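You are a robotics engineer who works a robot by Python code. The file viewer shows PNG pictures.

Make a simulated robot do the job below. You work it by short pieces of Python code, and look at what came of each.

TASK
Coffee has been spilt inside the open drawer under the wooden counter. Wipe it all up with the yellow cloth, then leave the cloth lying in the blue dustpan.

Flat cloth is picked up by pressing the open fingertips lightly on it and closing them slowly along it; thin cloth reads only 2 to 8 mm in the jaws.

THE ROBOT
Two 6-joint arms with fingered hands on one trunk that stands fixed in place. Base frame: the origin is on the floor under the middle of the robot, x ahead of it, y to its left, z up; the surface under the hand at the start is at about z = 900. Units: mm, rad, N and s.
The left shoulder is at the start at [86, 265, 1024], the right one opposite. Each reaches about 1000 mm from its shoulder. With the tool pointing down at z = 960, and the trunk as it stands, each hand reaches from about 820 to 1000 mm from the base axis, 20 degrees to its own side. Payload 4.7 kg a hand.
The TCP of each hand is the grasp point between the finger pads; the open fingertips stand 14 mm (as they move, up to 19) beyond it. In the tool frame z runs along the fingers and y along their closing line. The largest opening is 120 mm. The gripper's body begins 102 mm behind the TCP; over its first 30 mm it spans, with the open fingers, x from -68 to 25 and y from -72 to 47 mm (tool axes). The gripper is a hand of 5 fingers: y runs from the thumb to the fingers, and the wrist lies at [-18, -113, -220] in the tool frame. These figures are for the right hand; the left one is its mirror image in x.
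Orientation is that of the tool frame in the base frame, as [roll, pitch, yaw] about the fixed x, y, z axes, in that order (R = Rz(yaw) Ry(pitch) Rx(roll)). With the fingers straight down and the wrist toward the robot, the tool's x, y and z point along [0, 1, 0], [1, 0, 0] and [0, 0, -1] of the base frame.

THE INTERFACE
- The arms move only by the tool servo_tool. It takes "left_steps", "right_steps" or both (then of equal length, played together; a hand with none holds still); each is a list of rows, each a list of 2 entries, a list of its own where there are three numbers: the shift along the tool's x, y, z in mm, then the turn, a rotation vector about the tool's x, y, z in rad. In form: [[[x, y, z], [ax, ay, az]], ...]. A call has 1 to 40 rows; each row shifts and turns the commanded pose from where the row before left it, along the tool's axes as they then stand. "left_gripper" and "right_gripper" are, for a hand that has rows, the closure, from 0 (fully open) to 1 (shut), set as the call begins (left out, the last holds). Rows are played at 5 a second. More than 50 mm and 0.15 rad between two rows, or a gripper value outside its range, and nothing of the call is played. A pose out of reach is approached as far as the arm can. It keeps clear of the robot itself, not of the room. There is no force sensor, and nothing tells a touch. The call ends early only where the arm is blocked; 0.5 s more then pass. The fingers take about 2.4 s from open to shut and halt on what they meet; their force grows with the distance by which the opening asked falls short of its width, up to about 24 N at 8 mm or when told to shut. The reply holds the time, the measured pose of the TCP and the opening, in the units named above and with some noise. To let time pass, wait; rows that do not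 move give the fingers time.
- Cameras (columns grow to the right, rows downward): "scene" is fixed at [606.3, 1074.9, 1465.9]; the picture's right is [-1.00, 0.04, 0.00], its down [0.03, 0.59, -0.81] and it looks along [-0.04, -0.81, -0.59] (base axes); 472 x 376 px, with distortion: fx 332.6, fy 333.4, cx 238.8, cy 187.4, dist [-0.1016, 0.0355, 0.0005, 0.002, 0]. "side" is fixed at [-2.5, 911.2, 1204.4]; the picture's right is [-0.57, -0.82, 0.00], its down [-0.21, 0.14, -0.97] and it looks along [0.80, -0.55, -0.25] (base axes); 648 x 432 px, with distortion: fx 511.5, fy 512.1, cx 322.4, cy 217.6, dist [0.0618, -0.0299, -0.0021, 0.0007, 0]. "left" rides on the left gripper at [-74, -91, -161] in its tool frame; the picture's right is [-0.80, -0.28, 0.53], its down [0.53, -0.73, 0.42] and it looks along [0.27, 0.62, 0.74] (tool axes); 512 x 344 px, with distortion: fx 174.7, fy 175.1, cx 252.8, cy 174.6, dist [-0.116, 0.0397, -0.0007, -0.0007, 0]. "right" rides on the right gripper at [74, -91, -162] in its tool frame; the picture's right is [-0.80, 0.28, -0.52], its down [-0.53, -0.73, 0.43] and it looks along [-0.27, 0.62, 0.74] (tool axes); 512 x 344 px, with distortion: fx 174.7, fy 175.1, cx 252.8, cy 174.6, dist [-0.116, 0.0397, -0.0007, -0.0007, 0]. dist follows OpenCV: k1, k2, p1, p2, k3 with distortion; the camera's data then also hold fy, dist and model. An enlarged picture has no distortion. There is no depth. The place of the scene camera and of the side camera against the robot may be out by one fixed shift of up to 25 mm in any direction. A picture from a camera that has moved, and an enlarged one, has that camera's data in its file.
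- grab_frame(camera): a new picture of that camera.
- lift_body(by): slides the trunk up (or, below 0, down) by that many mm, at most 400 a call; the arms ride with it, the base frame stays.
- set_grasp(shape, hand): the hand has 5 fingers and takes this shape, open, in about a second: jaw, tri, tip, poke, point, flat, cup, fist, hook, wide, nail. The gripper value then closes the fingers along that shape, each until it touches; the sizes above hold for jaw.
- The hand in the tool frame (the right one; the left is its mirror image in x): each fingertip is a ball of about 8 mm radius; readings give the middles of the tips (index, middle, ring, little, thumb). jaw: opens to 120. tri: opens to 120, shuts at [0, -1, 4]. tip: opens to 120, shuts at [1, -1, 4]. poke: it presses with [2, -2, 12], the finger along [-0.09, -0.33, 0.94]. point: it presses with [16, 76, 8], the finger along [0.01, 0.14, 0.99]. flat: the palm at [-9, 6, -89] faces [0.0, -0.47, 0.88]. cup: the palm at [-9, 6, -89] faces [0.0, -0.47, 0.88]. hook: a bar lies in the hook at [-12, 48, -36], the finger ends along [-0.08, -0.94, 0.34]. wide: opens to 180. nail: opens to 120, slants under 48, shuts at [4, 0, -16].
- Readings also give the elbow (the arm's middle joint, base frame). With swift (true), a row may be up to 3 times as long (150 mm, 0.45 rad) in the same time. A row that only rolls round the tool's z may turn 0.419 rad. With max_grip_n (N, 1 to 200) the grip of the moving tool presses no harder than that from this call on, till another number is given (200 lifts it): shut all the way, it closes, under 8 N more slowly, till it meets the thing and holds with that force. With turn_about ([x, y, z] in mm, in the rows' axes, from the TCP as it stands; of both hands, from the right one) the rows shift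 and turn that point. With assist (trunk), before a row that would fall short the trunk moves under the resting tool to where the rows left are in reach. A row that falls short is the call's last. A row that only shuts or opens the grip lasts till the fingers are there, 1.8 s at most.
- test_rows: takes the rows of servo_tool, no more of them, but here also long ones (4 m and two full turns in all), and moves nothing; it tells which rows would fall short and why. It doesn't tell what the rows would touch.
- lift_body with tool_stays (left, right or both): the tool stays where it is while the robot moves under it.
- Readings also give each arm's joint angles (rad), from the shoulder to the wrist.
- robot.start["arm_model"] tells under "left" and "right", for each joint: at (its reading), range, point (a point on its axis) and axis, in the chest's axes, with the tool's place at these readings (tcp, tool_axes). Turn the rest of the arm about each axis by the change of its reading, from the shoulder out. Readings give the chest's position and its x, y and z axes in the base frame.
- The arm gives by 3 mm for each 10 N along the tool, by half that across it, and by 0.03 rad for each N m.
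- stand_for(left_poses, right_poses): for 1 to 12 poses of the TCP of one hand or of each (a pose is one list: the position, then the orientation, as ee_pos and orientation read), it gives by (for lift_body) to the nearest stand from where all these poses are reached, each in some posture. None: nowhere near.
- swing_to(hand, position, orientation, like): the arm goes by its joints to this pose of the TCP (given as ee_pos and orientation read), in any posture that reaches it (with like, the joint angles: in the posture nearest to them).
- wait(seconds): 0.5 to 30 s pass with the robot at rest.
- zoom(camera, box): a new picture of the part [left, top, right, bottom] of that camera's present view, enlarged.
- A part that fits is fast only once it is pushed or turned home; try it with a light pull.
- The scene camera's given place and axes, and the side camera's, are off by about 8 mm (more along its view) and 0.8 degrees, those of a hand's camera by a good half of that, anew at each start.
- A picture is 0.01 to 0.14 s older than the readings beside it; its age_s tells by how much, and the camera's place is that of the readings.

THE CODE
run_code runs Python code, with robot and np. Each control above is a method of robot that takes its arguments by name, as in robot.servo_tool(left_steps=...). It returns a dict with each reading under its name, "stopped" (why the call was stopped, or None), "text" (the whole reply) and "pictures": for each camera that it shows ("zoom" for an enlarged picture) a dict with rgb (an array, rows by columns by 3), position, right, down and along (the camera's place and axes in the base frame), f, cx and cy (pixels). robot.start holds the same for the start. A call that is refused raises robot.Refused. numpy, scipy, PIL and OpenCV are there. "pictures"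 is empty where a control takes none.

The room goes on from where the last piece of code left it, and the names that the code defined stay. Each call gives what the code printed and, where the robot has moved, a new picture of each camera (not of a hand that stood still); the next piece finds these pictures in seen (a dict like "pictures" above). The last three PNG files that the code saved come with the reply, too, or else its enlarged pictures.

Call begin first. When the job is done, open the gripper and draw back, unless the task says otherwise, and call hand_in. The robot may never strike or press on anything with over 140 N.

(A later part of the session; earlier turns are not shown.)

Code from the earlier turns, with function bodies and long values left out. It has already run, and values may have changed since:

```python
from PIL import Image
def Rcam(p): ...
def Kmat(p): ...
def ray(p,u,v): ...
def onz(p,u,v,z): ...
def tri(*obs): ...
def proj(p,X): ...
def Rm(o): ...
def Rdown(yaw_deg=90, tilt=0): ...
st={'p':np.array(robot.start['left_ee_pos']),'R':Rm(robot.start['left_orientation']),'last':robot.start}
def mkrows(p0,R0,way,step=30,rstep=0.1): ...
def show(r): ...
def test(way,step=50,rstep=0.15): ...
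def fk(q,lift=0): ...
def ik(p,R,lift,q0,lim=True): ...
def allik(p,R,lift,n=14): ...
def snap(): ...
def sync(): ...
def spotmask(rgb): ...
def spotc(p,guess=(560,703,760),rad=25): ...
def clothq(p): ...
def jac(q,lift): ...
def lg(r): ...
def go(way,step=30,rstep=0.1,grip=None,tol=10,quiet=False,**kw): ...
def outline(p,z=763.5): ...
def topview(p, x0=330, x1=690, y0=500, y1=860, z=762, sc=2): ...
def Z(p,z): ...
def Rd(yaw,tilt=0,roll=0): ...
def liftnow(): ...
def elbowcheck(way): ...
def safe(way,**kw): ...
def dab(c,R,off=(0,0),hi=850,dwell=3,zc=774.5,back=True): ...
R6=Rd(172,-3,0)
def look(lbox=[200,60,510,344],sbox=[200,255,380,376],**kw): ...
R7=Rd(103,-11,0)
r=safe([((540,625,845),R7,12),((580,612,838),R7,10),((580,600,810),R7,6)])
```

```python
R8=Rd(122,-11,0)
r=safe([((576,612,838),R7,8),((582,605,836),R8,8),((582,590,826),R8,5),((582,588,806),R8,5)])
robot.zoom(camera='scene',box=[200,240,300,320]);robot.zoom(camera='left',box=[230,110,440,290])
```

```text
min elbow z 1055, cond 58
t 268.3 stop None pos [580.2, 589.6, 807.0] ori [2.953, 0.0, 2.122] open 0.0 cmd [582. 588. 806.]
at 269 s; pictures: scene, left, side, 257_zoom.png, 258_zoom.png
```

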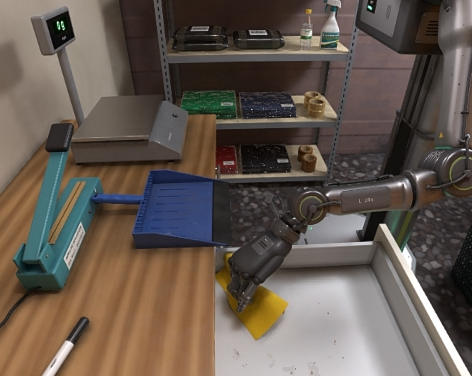

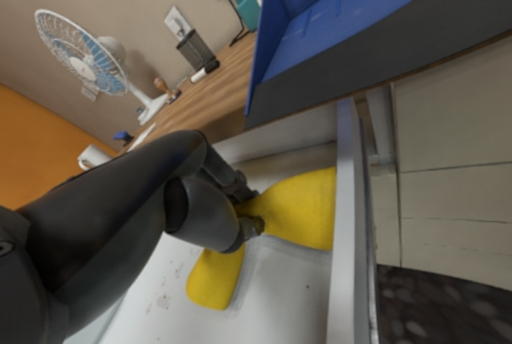

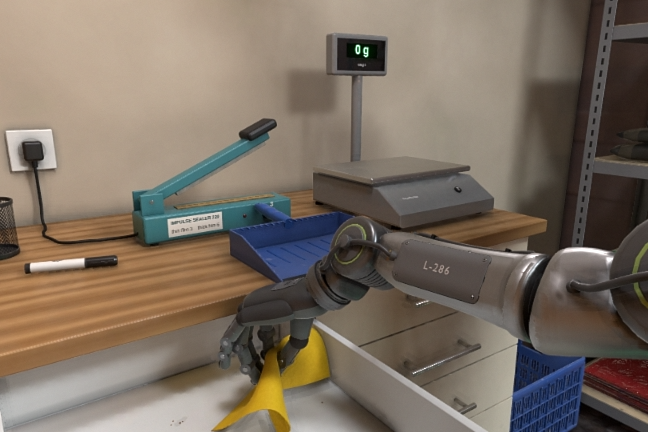

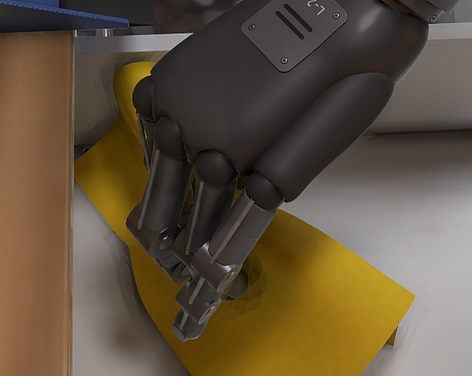

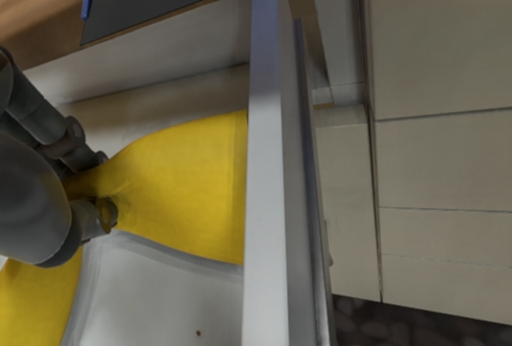

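```python
R9=Rd(102,-8,0)
r=safe([((582,584,798),R8,3),((565,589,798),Rd(111,-10),2),((540,595,798),R9,2.5),((440,595,798),R9,4)])
robot.wait(seconds=1.5)
r=safe([((440,620,850),R9,10),((470,690,890),Rd(140,-3),20)])
a,b=look()
```

```text
min elbow z 1052, cond 55
t 279.1 stop None pos [437.7, 594.8, 797.6] ori [2.999, -0.002, 1.777] open 0.0 cmd [440. 595. 798.]
   min elbow z 1144, cond 57
t 283.7 stop None pos [468.7, 691.5, 891.0] ori [3.087, 0.004, 2.435] open 0.0 cmd [470. 690. 890.]
at 284 s; pictures: scene, left, side, top.png
```

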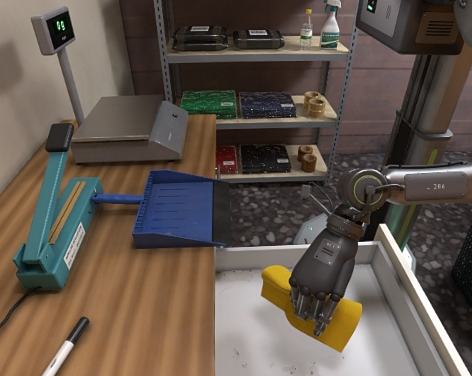

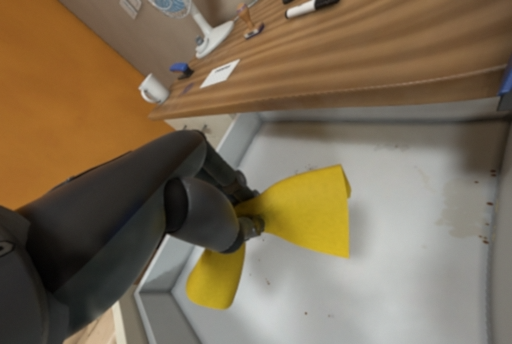

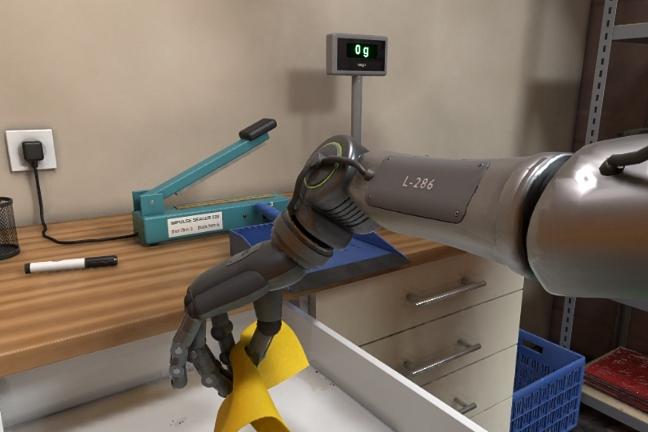

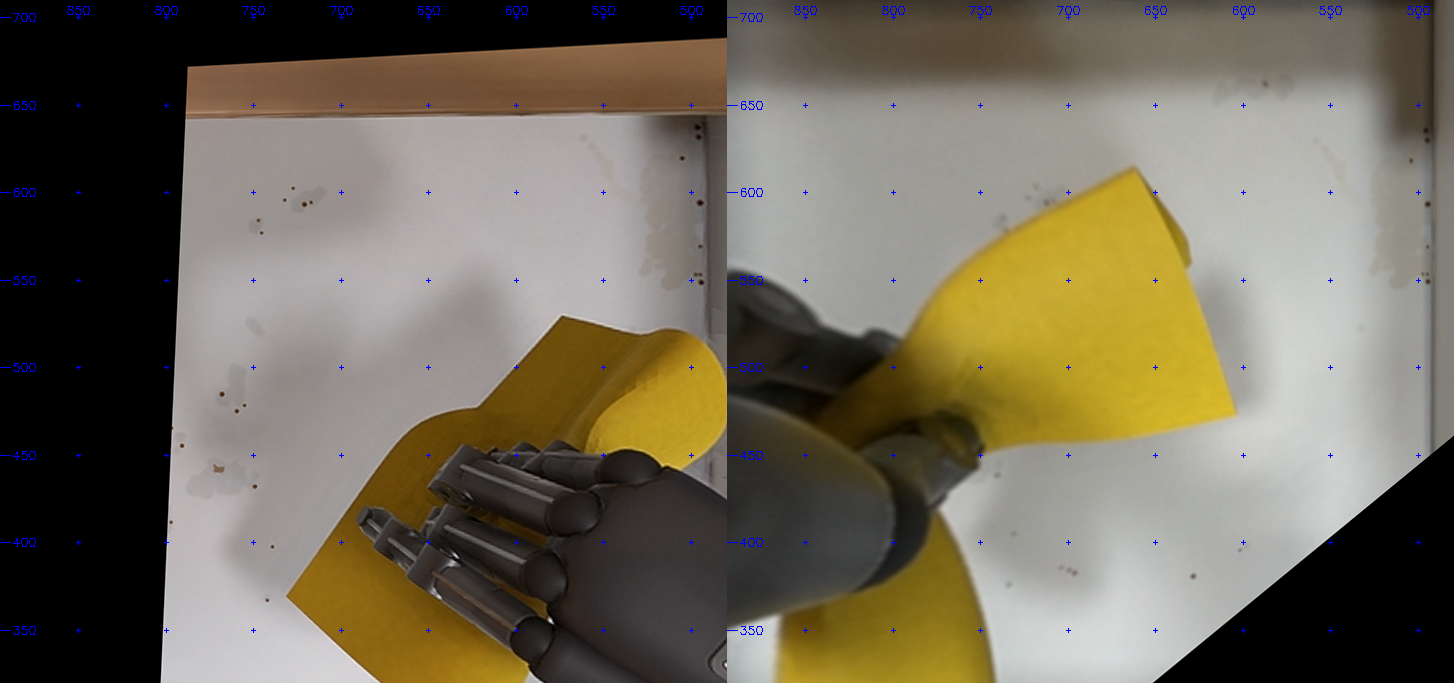

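```python
R6=Rd(172,-4,-1)
dab((425,805),R6,hi=870,dwell=1,back=False)
r=safe([((415,750,775),R6,4),((410,590,775),R6,5)]);lg(r)
robot.wait(seconds=1)
r=safe([((410,590,850),R6,10)])
dab((560,785),R6,off=(-70,0),hi=860,dwell=1,back=False)
r=safe([((562,605,775),R6,5)]);lg(r)
robot.wait(seconds=1)
r=safe([((562,605,835),R6,10),((490,620,850),R6,15),((450,660,920),Rd(145,-3),20)])
a,b=look()
```

```text
min elbow z 1110, cond 94
t 288.0 stop None pos [424.1, 808.6, 776.3] ori [3.072, 0.018, 2.992] open 0.0 cmd [425.  805.  774.5]
   dz 1.8 [100.8, 565.8, 1115.5] [-0.009, 0.77, 0.0, 1.138, 0.07, -1.018, 1.445]
   min elbow z 1033, cond 106
t 299.9 stop None pos [406.2, 593.3, 777.0] ori [3.074, 0.016, 2.991] open 0.0 cmd [410. 590. 775.]
   dz 2.0 [[-7.6, 3.3, 5.0], [12.7, 4.6, 5.1], [31.3, 2.4, 1.4], [51.2, 42.7, -14.2], [2.6, -10.9, 3.4]]
   min elbow z 1042, cond 101
t 302.9 stop None pos [406.0, 592.6, 849.8] ori [3.074, 0.018, 2.99] open 0.0 cmd [410. 590. 850.]
   min elbow z 1064, cond 64
t 309.3 stop None pos [558.0, 788.6, 775.9] ori [3.072, 0.017, 2.992] open 0.0 cmd [560.  785.  774.5]
   dz 1.4 [247.3, 519.7, 1119.0] [0.36, 0.67, 0.0, 0.719, -0.059, -0.935, 1.372]
   min elbow z 1050, cond 85
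t 318.6 stop None pos [558.3, 609.0, 777.0] ori [3.07, 0.019, 2.992] open 0.0 cmd [562. 605. 775.]
   dz 2.0 [[-7.6, 3.3, 5.0], [12.7, 4.6, 5.1], [31.3, 2.4, 1.4], [51.2, 42.7, -14.2], [2.6, -10.9, 3.4]]
   min elbow z 1054, cond 98
t 323.9 stop None pos [445.3, 662.1, 919.1] ori [3.088, 0.001, 2.528] open 0.0 cmd [450. 660. 920.]
at 324 s; pictures: scene, left, side, top.png
```

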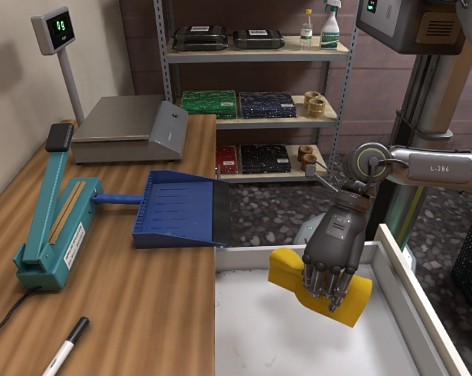

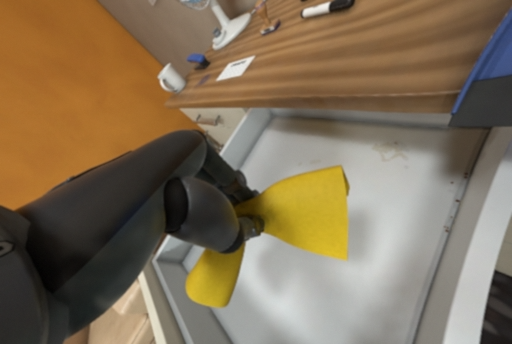

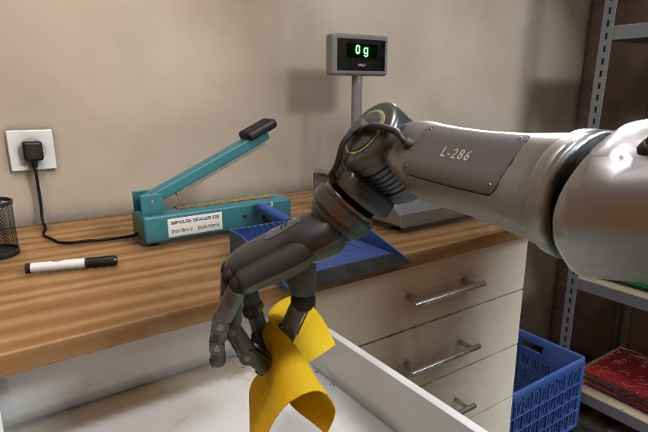

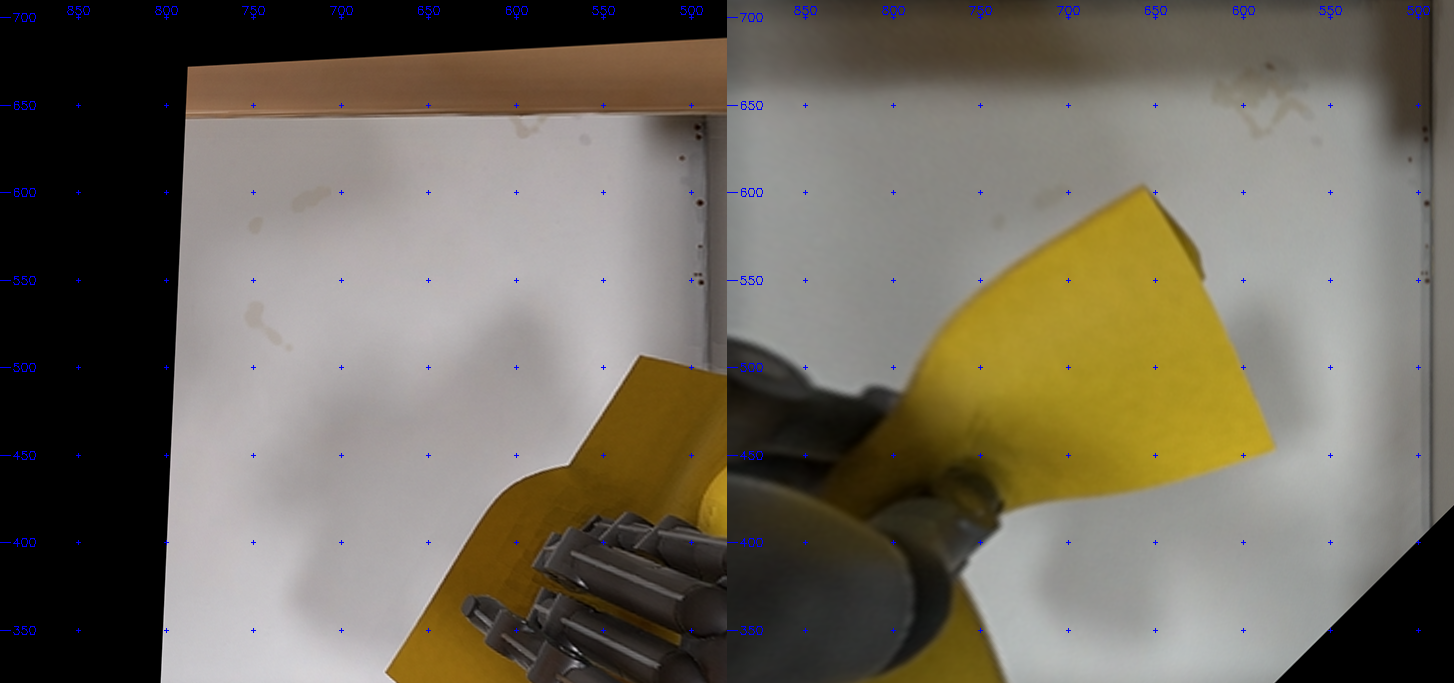

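```python
sync()
R5=Rd(155,-5,-2)
dab((586,630),R5,off=(-75,15),hi=860,dwell=1,back=False,zc=776)
r=safe([((586,600,776),R5,3),((540,595,776),R5,4),((540,605,838),R5,10)])
R8=Rd(128,-11,0)
r=safe([((578,590,836),R8,10),((578,572,826),R8,5),((578,570,800),R8,5)])
robot.zoom(camera='scene',box=[200,240,300,320])
r=safe([((562,578,798),Rd(116,-10),2),((540,586,798),Rd(106,-8),2.5),((470,587,798),Rd(104,-8),4)])
robot.zoom(camera='scene',box=[200,240,300,320])
r=safe([((465,620,850),Rd(104,-8),10),((450,660,920),Rd(140,-3),20)])
a,b=look()
```

```text
min elbow z 1060, cond 101
t 329.9 stop None pos [586.0, 629.9, 775.8] ori [3.052, 0.032, 2.697] open 0.0 cmd [586. 630. 776.]
   dz -0.2 [184.5, 467.3, 1061.8] [0.195, 0.501, 0.0, 1.211, -0.183, -1.079, 1.244]
   min elbow z 1040, cond 106
t 337.5 stop None pos [541.4, 605.4, 836.4] ori [3.051, 0.033, 2.697] open 0.0 cmd [540. 605. 838.]
   min elbow z 1041, cond 90
t 341.8 stop None pos [578.2, 570.9, 798.2] ori [2.952, -0.005, 2.23] open 0.0 cmd [578. 570. 800.]
   min elbow z 1055, cond 61
t 349.9 stop None pos [470.4, 588.0, 795.7] ori [3.003, 0.002, 1.813] open 0.0 cmd [470. 587. 798.]
   min elbow z 1108, cond 61
t 353.2 stop None pos [450.8, 660.7, 918.7] ori [3.085, 0.002, 2.44] open 0.0 cmd [450. 660. 920.]
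at 353 s; pictures: scene, left, side, top.png
```

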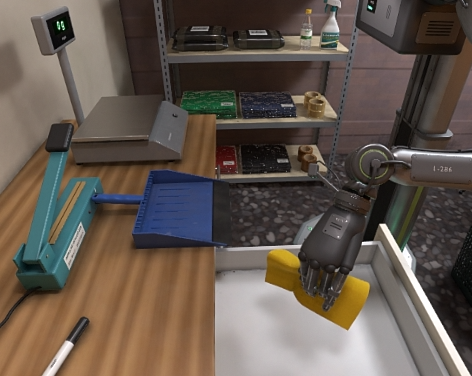

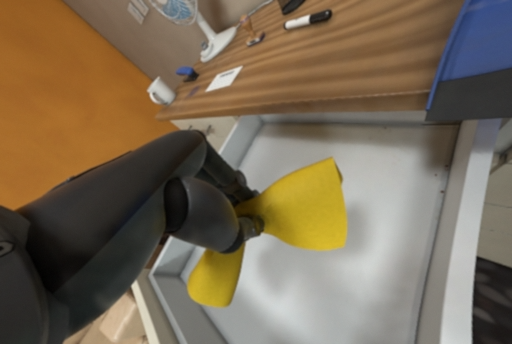

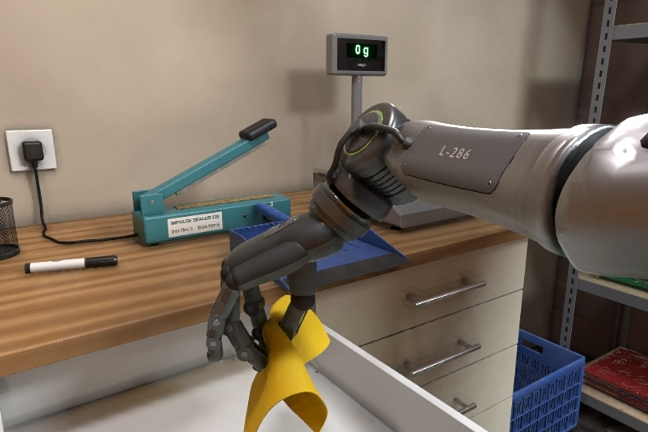

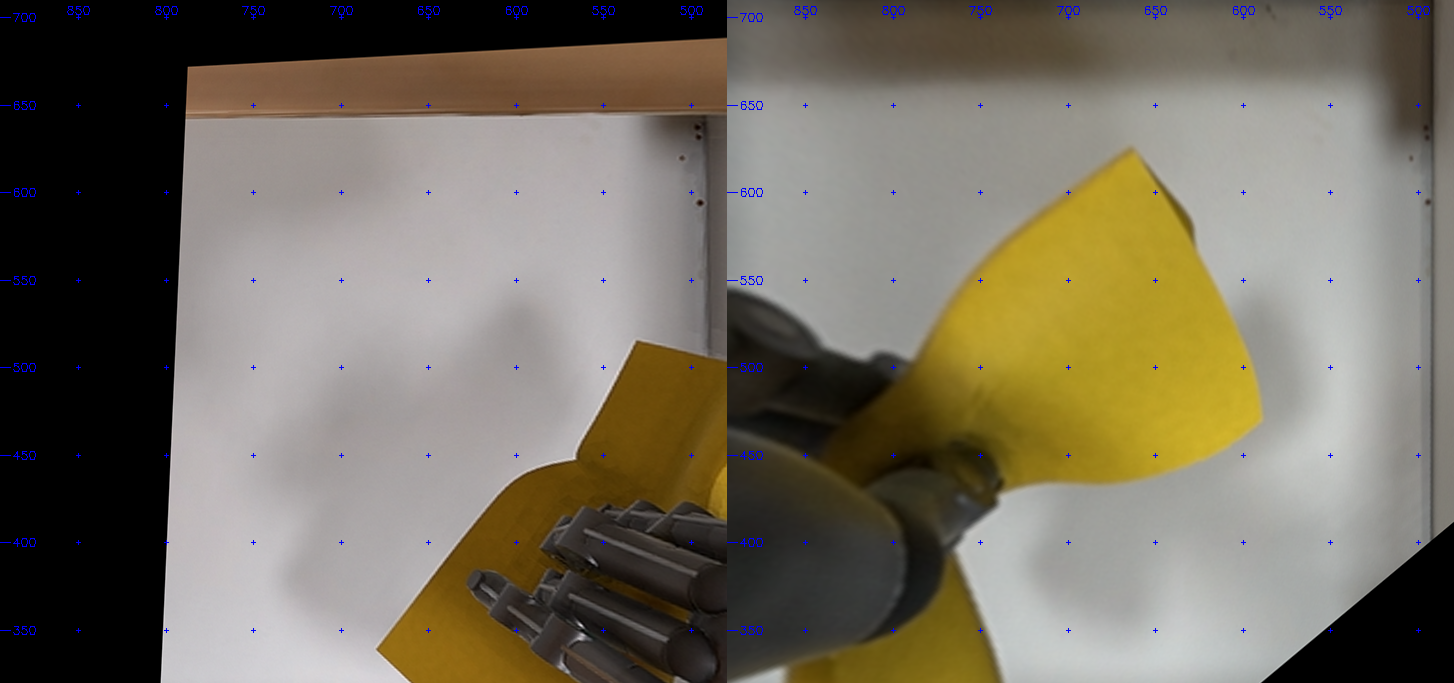

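```python
R10=Rd(100,-14,0)
r=safe([((560,625,865),R10,20),((568,615,835),R10,10),((570,615,786),R10,8),((594,612,784),R10,4),((594,596,784),R10,3)])
robot.zoom(camera='scene',box=[200,240,300,320])
r=safe([((594,591,784),R10,3),((560,591,784),R10,2),((500,591,784),R10,4),((500,615,786),R10,5),((480,640,860),R10,10),((400,740,900),Rd(140,-3),20)])
robot.wait(seconds=10)
robot.zoom(camera='scene',box=[200,255,380,376]);robot.zoom(camera='side',box=[160,300,380,432])
```

```text
min elbow z 1071, cond 37
t 360.1 stop None pos [594.0, 596.8, 782.4] ori [2.9, -0.004, 1.741] open 0.0 cmd [594. 596. 784.]
   min elbow z 1069, cond 36
t 372.2 stop None pos [400.9, 740.2, 899.4] ori [3.094, 0.001, 2.441] open 0.0 cmd [400. 740. 900.]
at 382 s; pictures: scene, left, side, 308_zoom.png, 313_zoom.png, 314_zoom.png
```

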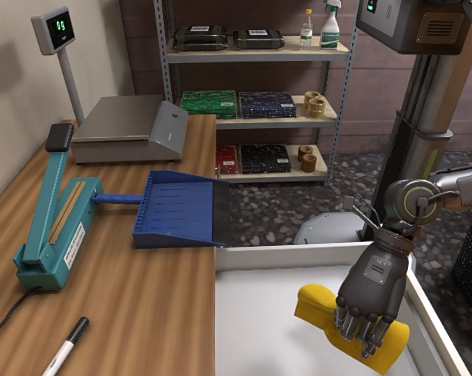

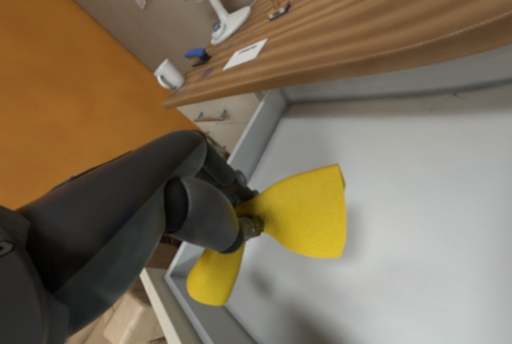

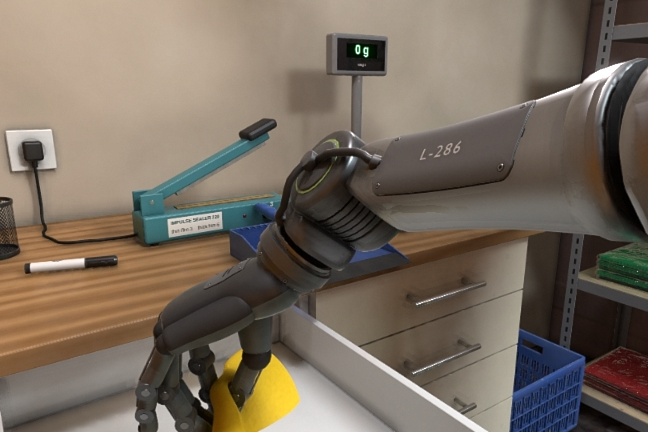

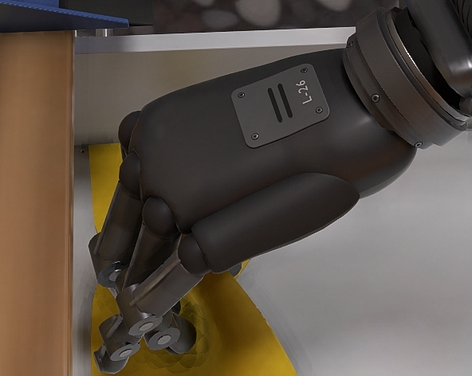

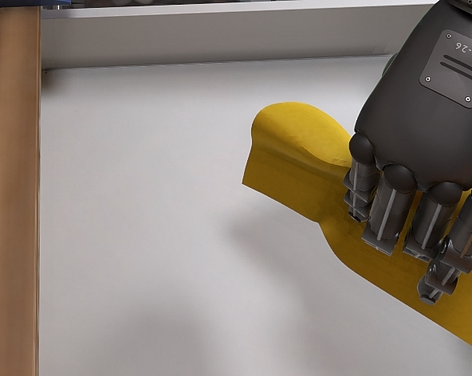

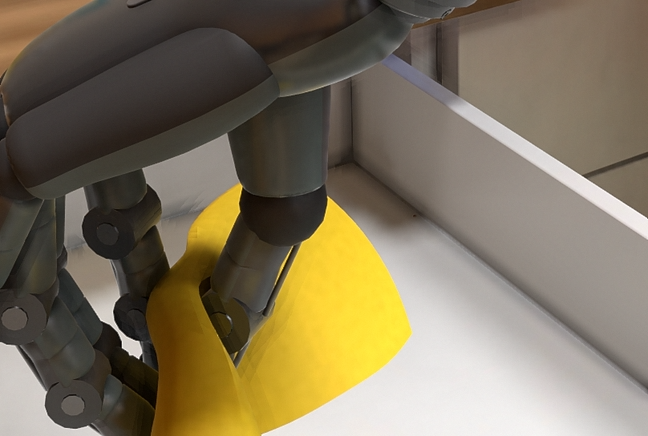

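```python
r=safe([((420,790,930),Rd(150,-3),20)])
b1=robot.zoom(camera='left',box=[220,70,512,344])['pictures']['zoom']
r=safe([((440,770,960),Rd(150,-3),20),((440,640,1060),Rd(125,-3),20)])
robot.zoom(camera='side',box=[0,290,400,432]);robot.zoom(camera='side',box=[200,320,340,400]);robot.zoom(camera='scene',box=[205,250,440,376])
Image.fromarray(b1['rgb']).save('b1.png')
Image.fromarray(robot.zoom(camera='side',box=[190,320,350,420])['pictures']['zoom']['rgb']).save('b2.png')
Image.fromarray(robot.zoom(camera='scene',box=[205,250,440,376])['pictures']['zoom']['rgb']).save('b3.png')
```

```text
min elbow z 1218, cond 88
t 383.5 stop None pos [421.4, 791.0, 929.3] ori [3.092, -0.001, 2.612] open 0.0 cmd [420. 790. 930.]
   min elbow z 1235, cond 59
t 386.5 stop None pos [442.3, 640.2, 1058.7] ori [3.09, -0.002, 2.178] open 0.0 cmd [ 440.  640. 1060.]
at 386 s; pictures: scene, left, side, b1.png, b2.png, b3.png
```

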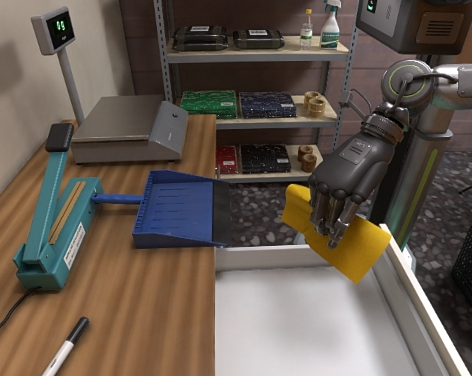

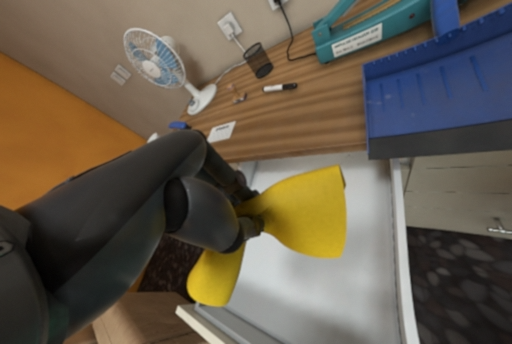

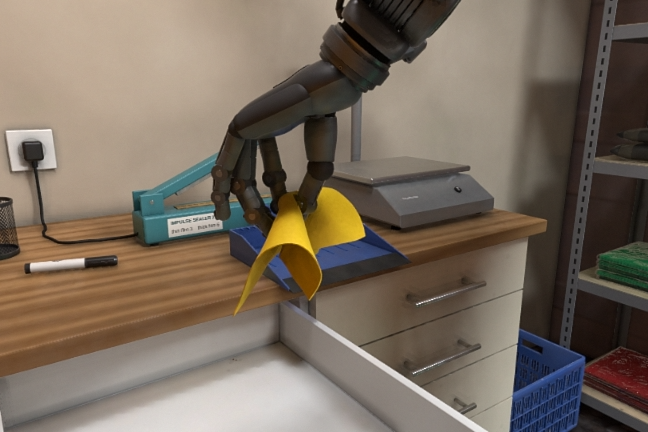

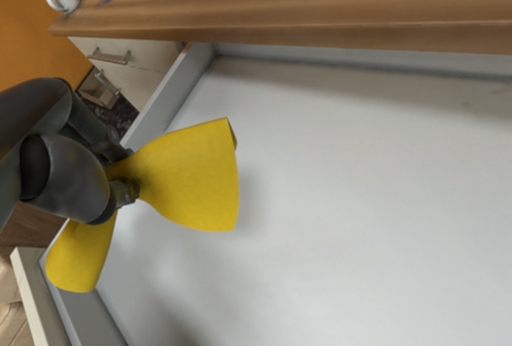

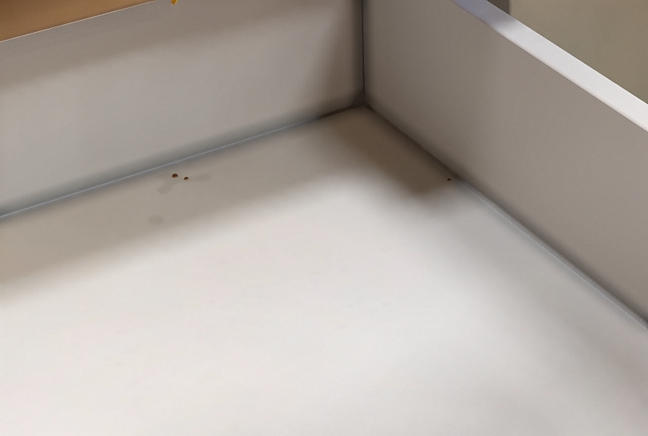

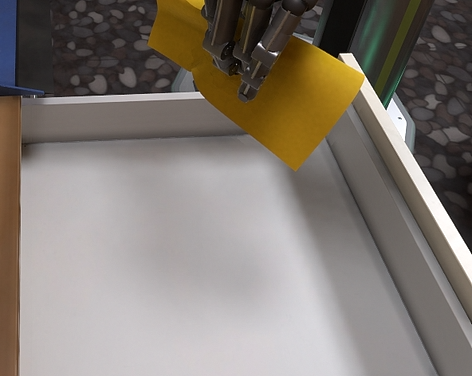

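```python
sd=robot.zoom(camera='side',box=[190,320,350,420])['pictures']['zoom']
print([onz(sd,*q,762).round() for q in [(175,176),(186,179),(450,179),(364,104),(160,171)]])
R5=Rd(154,-5,-6)
r=safe([((480,650,900),R5,20)])
dab((594,640),R5,off=(-85,10),hi=860,dwell=0.5,back=False,zc=776)
r=safe([((596,640,776),R5,3),((596,601,776),R5,3)])
robot.zoom(camera='scene',box=[190,190,320,330])
robot.wait(seconds=1)
r=safe([((540,605,776),R5,4),((540,615,838),R5,10)])
R10=Rd(108,-14,0)
r=safe([((565,615,838),R10,10),((570,612,786),R10,8),((594,608,784),R10,4),((594,588,784),R10,3)])
robot.zoom(camera='scene',box=[200,240,300,320])
r=safe([((580,589,784),Rd(103,-14),1.5),((520,590,784),Rd(101,-14),3),((520,615,786),Rd(101,-14),5),((490,640,860),Rd(105,-10),10),((440,640,1060),Rd(120,-3),20)])
robot.wait(seconds=10)
robot.zoom(camera='side',box=[190,320,350,420])
```

```text
[array([714., 595., 762.]), array([709., 593., 762.]), array([647., 504., 762.]), array([722., 501., 762.]), array([721., 599., 762.])]
   min elbow z 1113, cond 74
t 388.8 stop None pos [481.8, 650.5, 899.5] ori [3.057, 0.101, 2.673] open 0.0 cmd [480. 650. 900.]
   min elbow z 1064, cond 96
t 393.9 stop None pos [595.3, 640.0, 777.7] ori [3.054, 0.104, 2.672] open 0.0 cmd [594. 640. 776.]
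   dz 1.7 [181.4, 482.3, 1063.7] [0.187, 0.529, 0.0, 1.192, -0.122, -0.988, 1.251]
   min elbow z 1051, cond 95
t 397.9 stop None pos [596.7, 601.9, 778.1] ori [3.055, 0.103, 2.672] open 0.0 cmd [596. 601. 776.]
   min elbow z 1045, cond 102
t 404.0 stop None pos [541.1, 615.4, 837.4] ori [3.058, 0.102, 2.672] open 0.0 cmd [540. 615. 838.]
   min elbow z 1060, cond 48
t 410.3 stop None pos [593.4, 589.6, 784.8] ori [2.899, 0.001, 1.885] open 0.0 cmd [594. 588. 784.]
   min elbow z 1065, cond 38
t 423.2 stop None pos [439.3, 640.3, 1060.0] ori [3.088, 0.0, 2.091] open 0.0 cmd [ 440.  640. 1060.]
at 433 s; pictures: scene, left, side, 335_zoom.png, 341_zoom.png, 346_zoom.png
```

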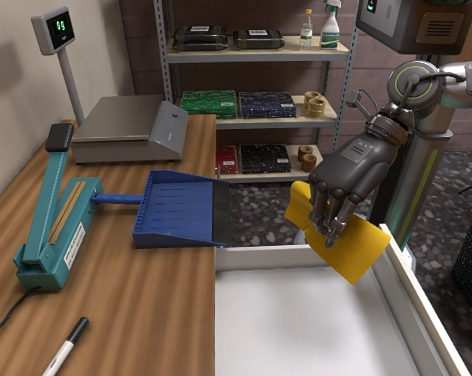

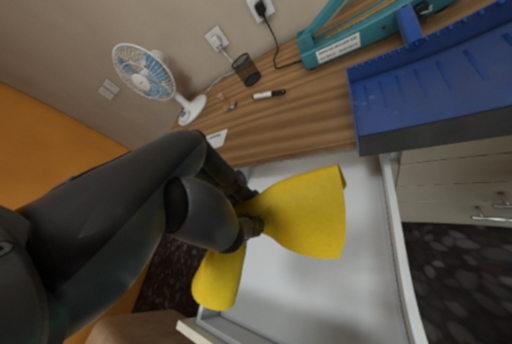

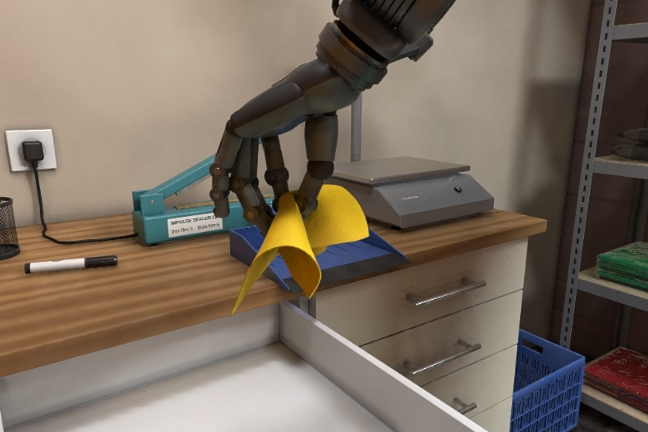

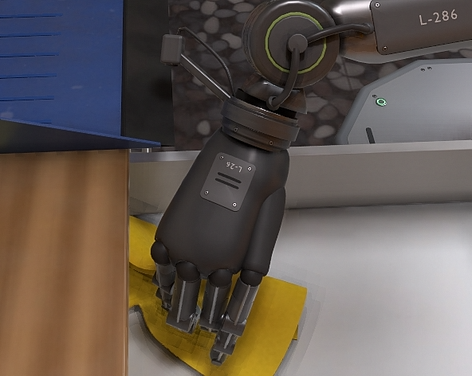

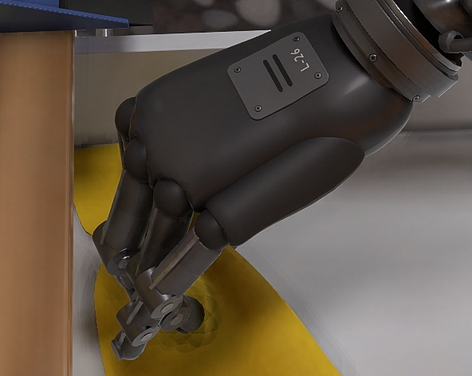

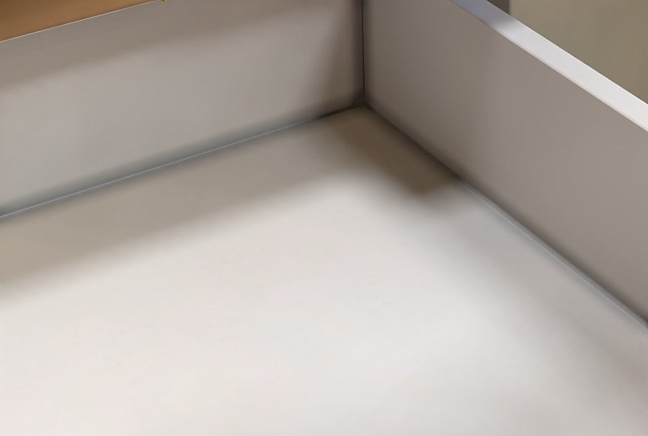

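```python
r=safe([((520,900,1000),Rd(135,-3),25)])
b1=robot.zoom(camera='left',box=[190,110,512,344])['pictures']['zoom']
f1=robot.grab_frame(camera='left')['pictures']['left']
r=safe([((380,860,980),Rd(160,-3),25)])
b2=robot.zoom(camera='left',box=[190,110,512,344])['pictures']['zoom']
f2=robot.grab_frame(camera='left')['pictures']['left']
k=dict(x0=200,x1=720,y0=480,y1=900,sc=1.6)
Image.fromarray(np.hstack([topview(f1,**k),topview(f2,**k)])).save('top.png')
Image.fromarray(np.hstack([b1['rgb'],b2['rgb']])).save('b1.png')
```

```text
min elbow z 1257, cond 59
t 437.1 stop None pos [521.5, 899.4, 1001.5] ori [3.089, -0.005, 2.356] open 0.0 cmd [ 520.  900. 1000.]
   min elbow z 1263, cond 65
t 439.0 stop None pos [381.0, 861.4, 980.5] ori [3.088, 0.0, 2.791] open 0.0 cmd [380. 860. 980.]
at 439 s; pictures: scene, left, side, top.png, b1.png
```

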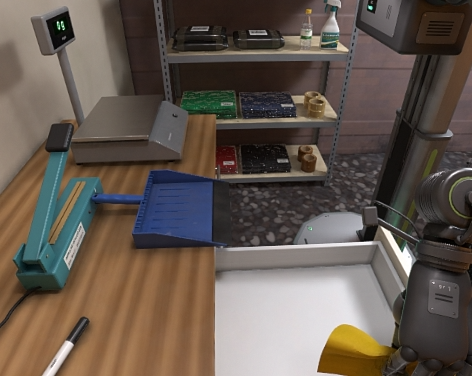

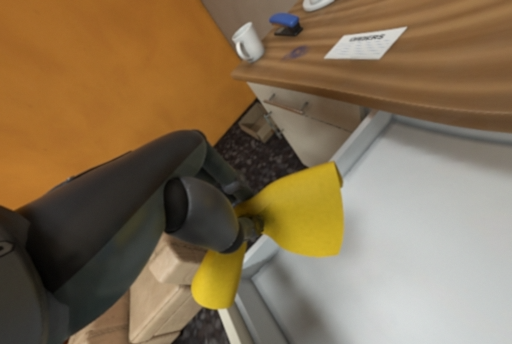

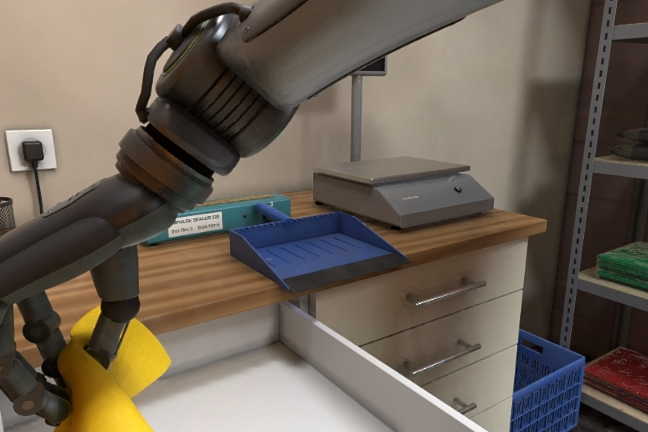

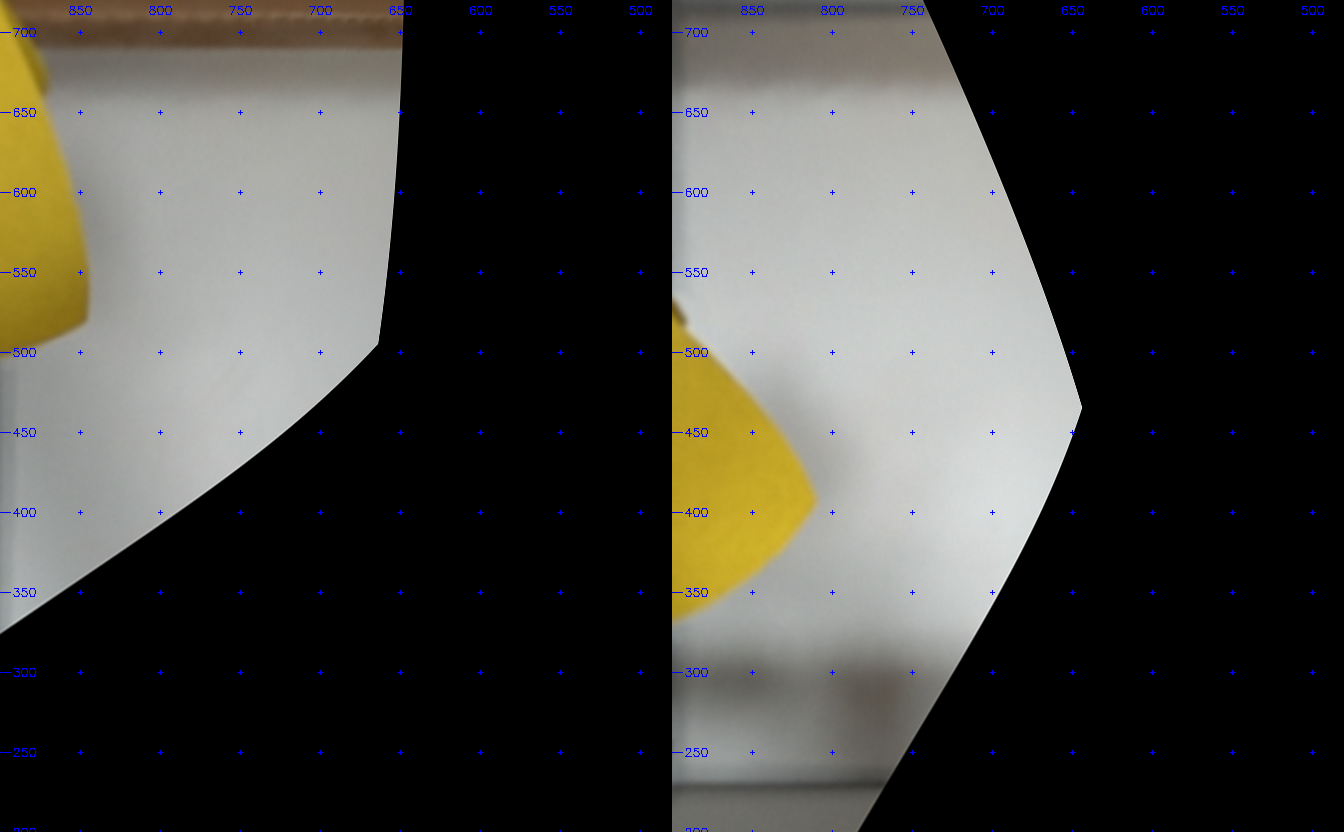

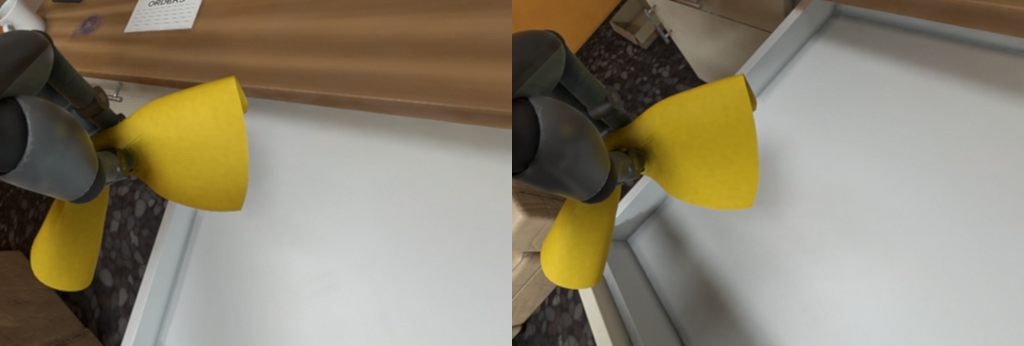

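```python
RP=Rd(91,0,0)
r=safe([((480,720,1060),Rd(135,-3),25),((620,520,1070),Rd(105,0),25),((728,412,1060),RP,20),((728,412,1010),RP,12)])
za=robot.zoom(camera='scene',box=[100,100,290,270])['pictures']['zoom'];zb=robot.zoom(camera='side',box=[210,140,440,310])['pictures']['zoom'];zc=robot.zoom(camera='left',box=[140,90,430,340])['pictures']['zoom']
```

```text
min elbow z 1113, cond 75
t 446.4 stop None pos [726.6, 411.0, 1010.8] ori [3.138, -0.001, 1.59] open 0.0 cmd [ 728.  412. 1010.]
at 446 s; pictures: scene, left, side, 359_zoom.png, 360_zoom.png, 361_zoom.png
```

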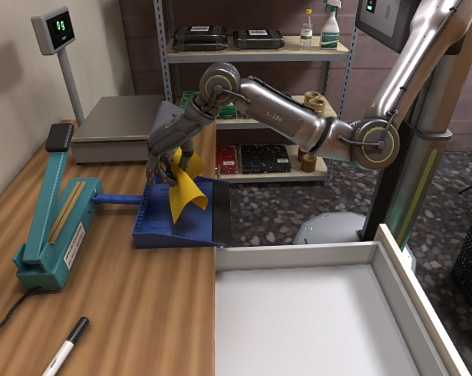

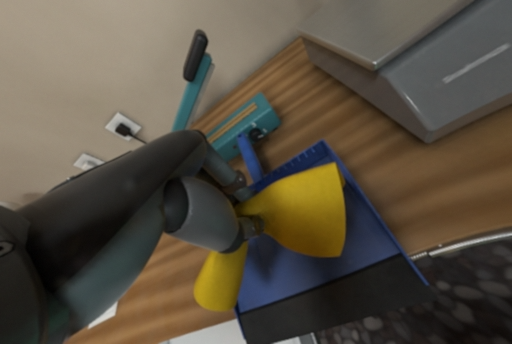

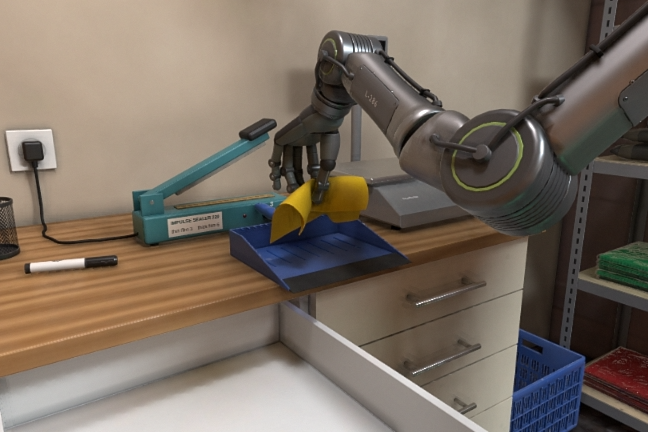

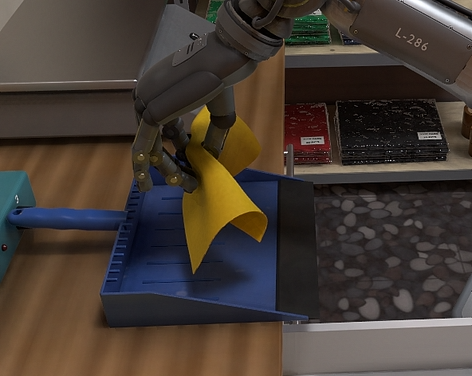

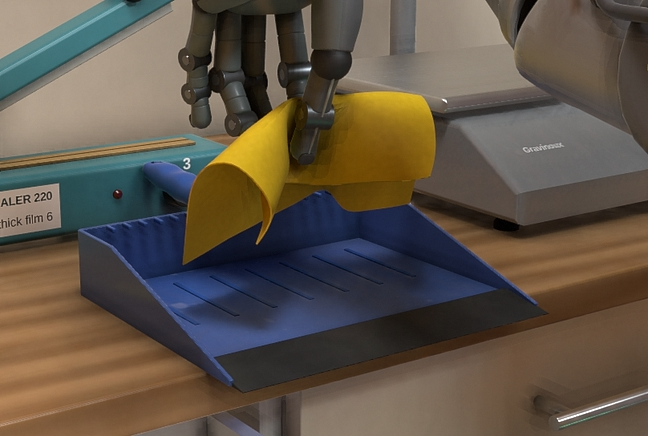

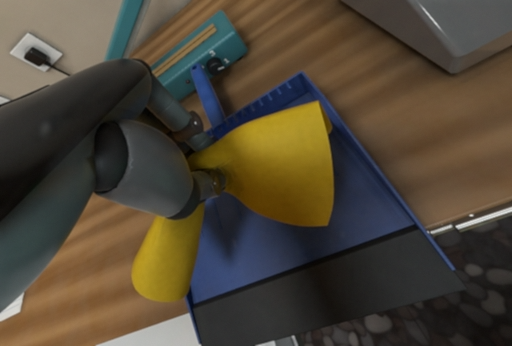

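```python
print('finger +y',tri((za,194,274),(zb,183,265)))
print('thumb +y',tri((za,260,242),(zb,257,245)))
print('thumb -y',tri((za,260,152),(zb,431,176)),tri((za,260,152),(zb,431,176),(zc,329,225)))
print('finger -y',tri((zb,410,203),(zc,332,127)))
print('pan back top +y',tri((za,100,294),(zb,79,230)))
print('lip +y',tri((za,318,322),(zb,240,392)),'lip -y',tri((za,313,184),(zb,549,313)))
print('floor/lip line',tri((za,276,311),(zb,215,357)))
print('thumb tip',tri((za,212,155),(zb,305,160)), st['last']['left_ee_pos'])
print('hand cam: lip -y',onz(zc,466,290,903).round(),'back top -y',onz(zc,303,72,948).round())
```

```text
finger +y (array([729.8, 509.5, 946.4]), [2.8, 2.8])
thumb +y (array([659.3, 495.5, 975.5]), [3.3, 3.3])
thumb -y (array([663.3, 355. , 998.4]), [2.1, 2.1]) (array([660.9, 352.7, 997.4]), [2.7, 4.5, 5.7])
finger -y (array([734.7, 310.1, 954.6]), [5.2, 5.2])
pan back top +y (array([819.1, 542.7, 954.4]), [2.1, 2.1])
lip +y (array([600.3, 546.4, 909. ]), [1.3, 1.3]) lip -y (array([601. , 299.7, 908.7]), [3.3, 3.3])
floor/lip line (array([644.4, 536. , 914.9]), [2.6, 2.6])
thumb tip (array([ 714. ,  414.8, 1019.1]), [15.2, 15.2]) [726.6, 411.0, 1010.8]
hand cam: lip -y [597. 296. 903.] back top -y [809. 294. 948.]
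at 446 s; pictures: none, as the robot has not moved
```

```python
RP=Rd(91,-4,0)
r=safe([((742,420,985),RP,10),((742,420,968),RP,6),((724,420,935),RP,5)])
robot.zoom(camera='side',box=[210,170,440,310])
r=go([(st['p'],RP)],grip=0.55);r=robot.wait(seconds=1.5);show(r)
robot.zoom(camera='side',box=[210,170,440,310]);robot.zoom(camera='scene',box=[100,130,270,270])
```

```text
min elbow z 1084, cond 99
t 449.8 stop None pos [724.0, 419.4, 934.0] ori [3.07, -0.002, 1.587] open 0.0 cmd [724. 420. 935.]
t 450.9 stop None pos [723.7, 419.5, 933.8] ori [3.073, -0.001, 1.586] open 53.6 cmd [724. 420. 935.]
t 452.4 stop None pos [723.7, 419.5, 933.8] ori [3.073, -0.001, 1.586] open 53.6 cmd [724. 420. 935.]
at 452 s; pictures: scene, left, side, 365_zoom.png, 368_zoom.png, 369_zoom.png
```

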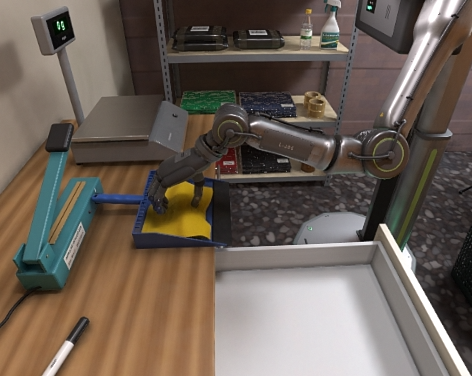

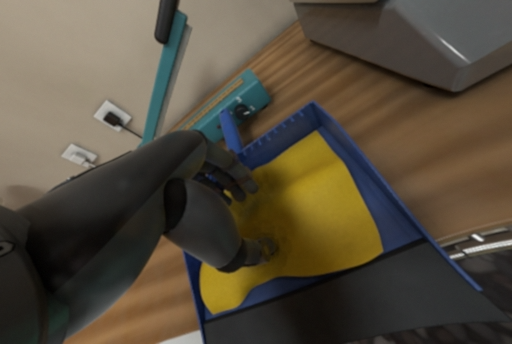

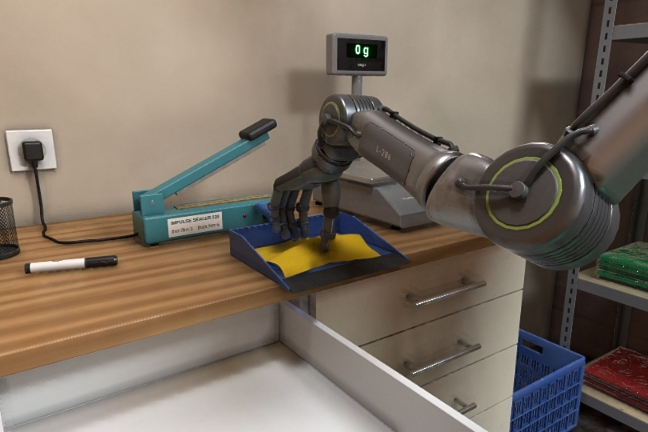

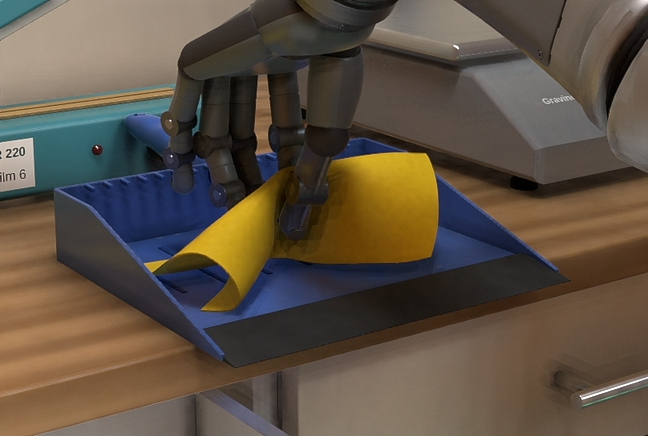

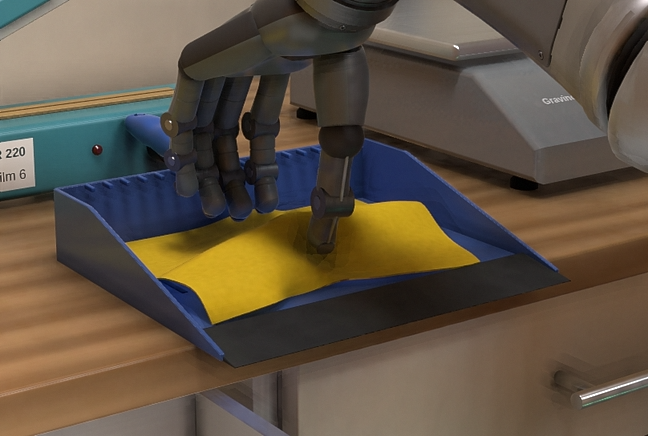

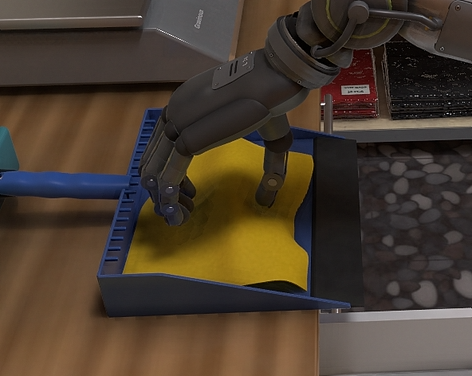

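```python
r=safe([((724,420,960),RP,6),((724,420,1060),RP,20)])
r=safe([((560,600,1130),Rd(115,0),25)],grip=0.0)
r=robot.wait(seconds=5);show(r)
s=robot.grab_frame(camera='scene')['pictures']['scene']['rgb'];d=robot.grab_frame(camera='side')['pictures']['side']['rgb']
Image.fromarray(np.hstack([robot.start['pictures']['scene']['rgb'],s])).resize((1416,564),Image.LANCZOS).save('cmp.png')
Image.fromarray(robot.zoom(camera='scene',box=[110,150,440,376])['pictures']['zoom']['rgb']).resize((944,752),Image.LANCZOS).save('f1.png')
Image.fromarray(robot.zoom(camera='side',box=[0,180,460,432])['pictures']['zoom']['rgb']).resize((1296,872),Image.LANCZOS).save('f2.png')
```

```text
min elbow z 1090, cond 102
t 455.0 stop None pos [723.0, 418.7, 1059.7] ori [3.073, 0.0, 1.587] open 53.5 cmd [ 724.  420. 1060.]
   min elbow z 1132, cond 77
t 457.8 stop None pos [559.5, 598.2, 1130.5] ori [-3.141, -0.001, 2.002] open 114.7 cmd [ 560.  600. 1130.]
t 462.8 stop None pos [559.8, 598.2, 1130.3] ori [-3.139, -0.003, 2.002] open 114.7 cmd [ 560.  600. 1130.]
at 463 s; pictures: scene, left, side, cmp.png, f1.png, f2.png
```

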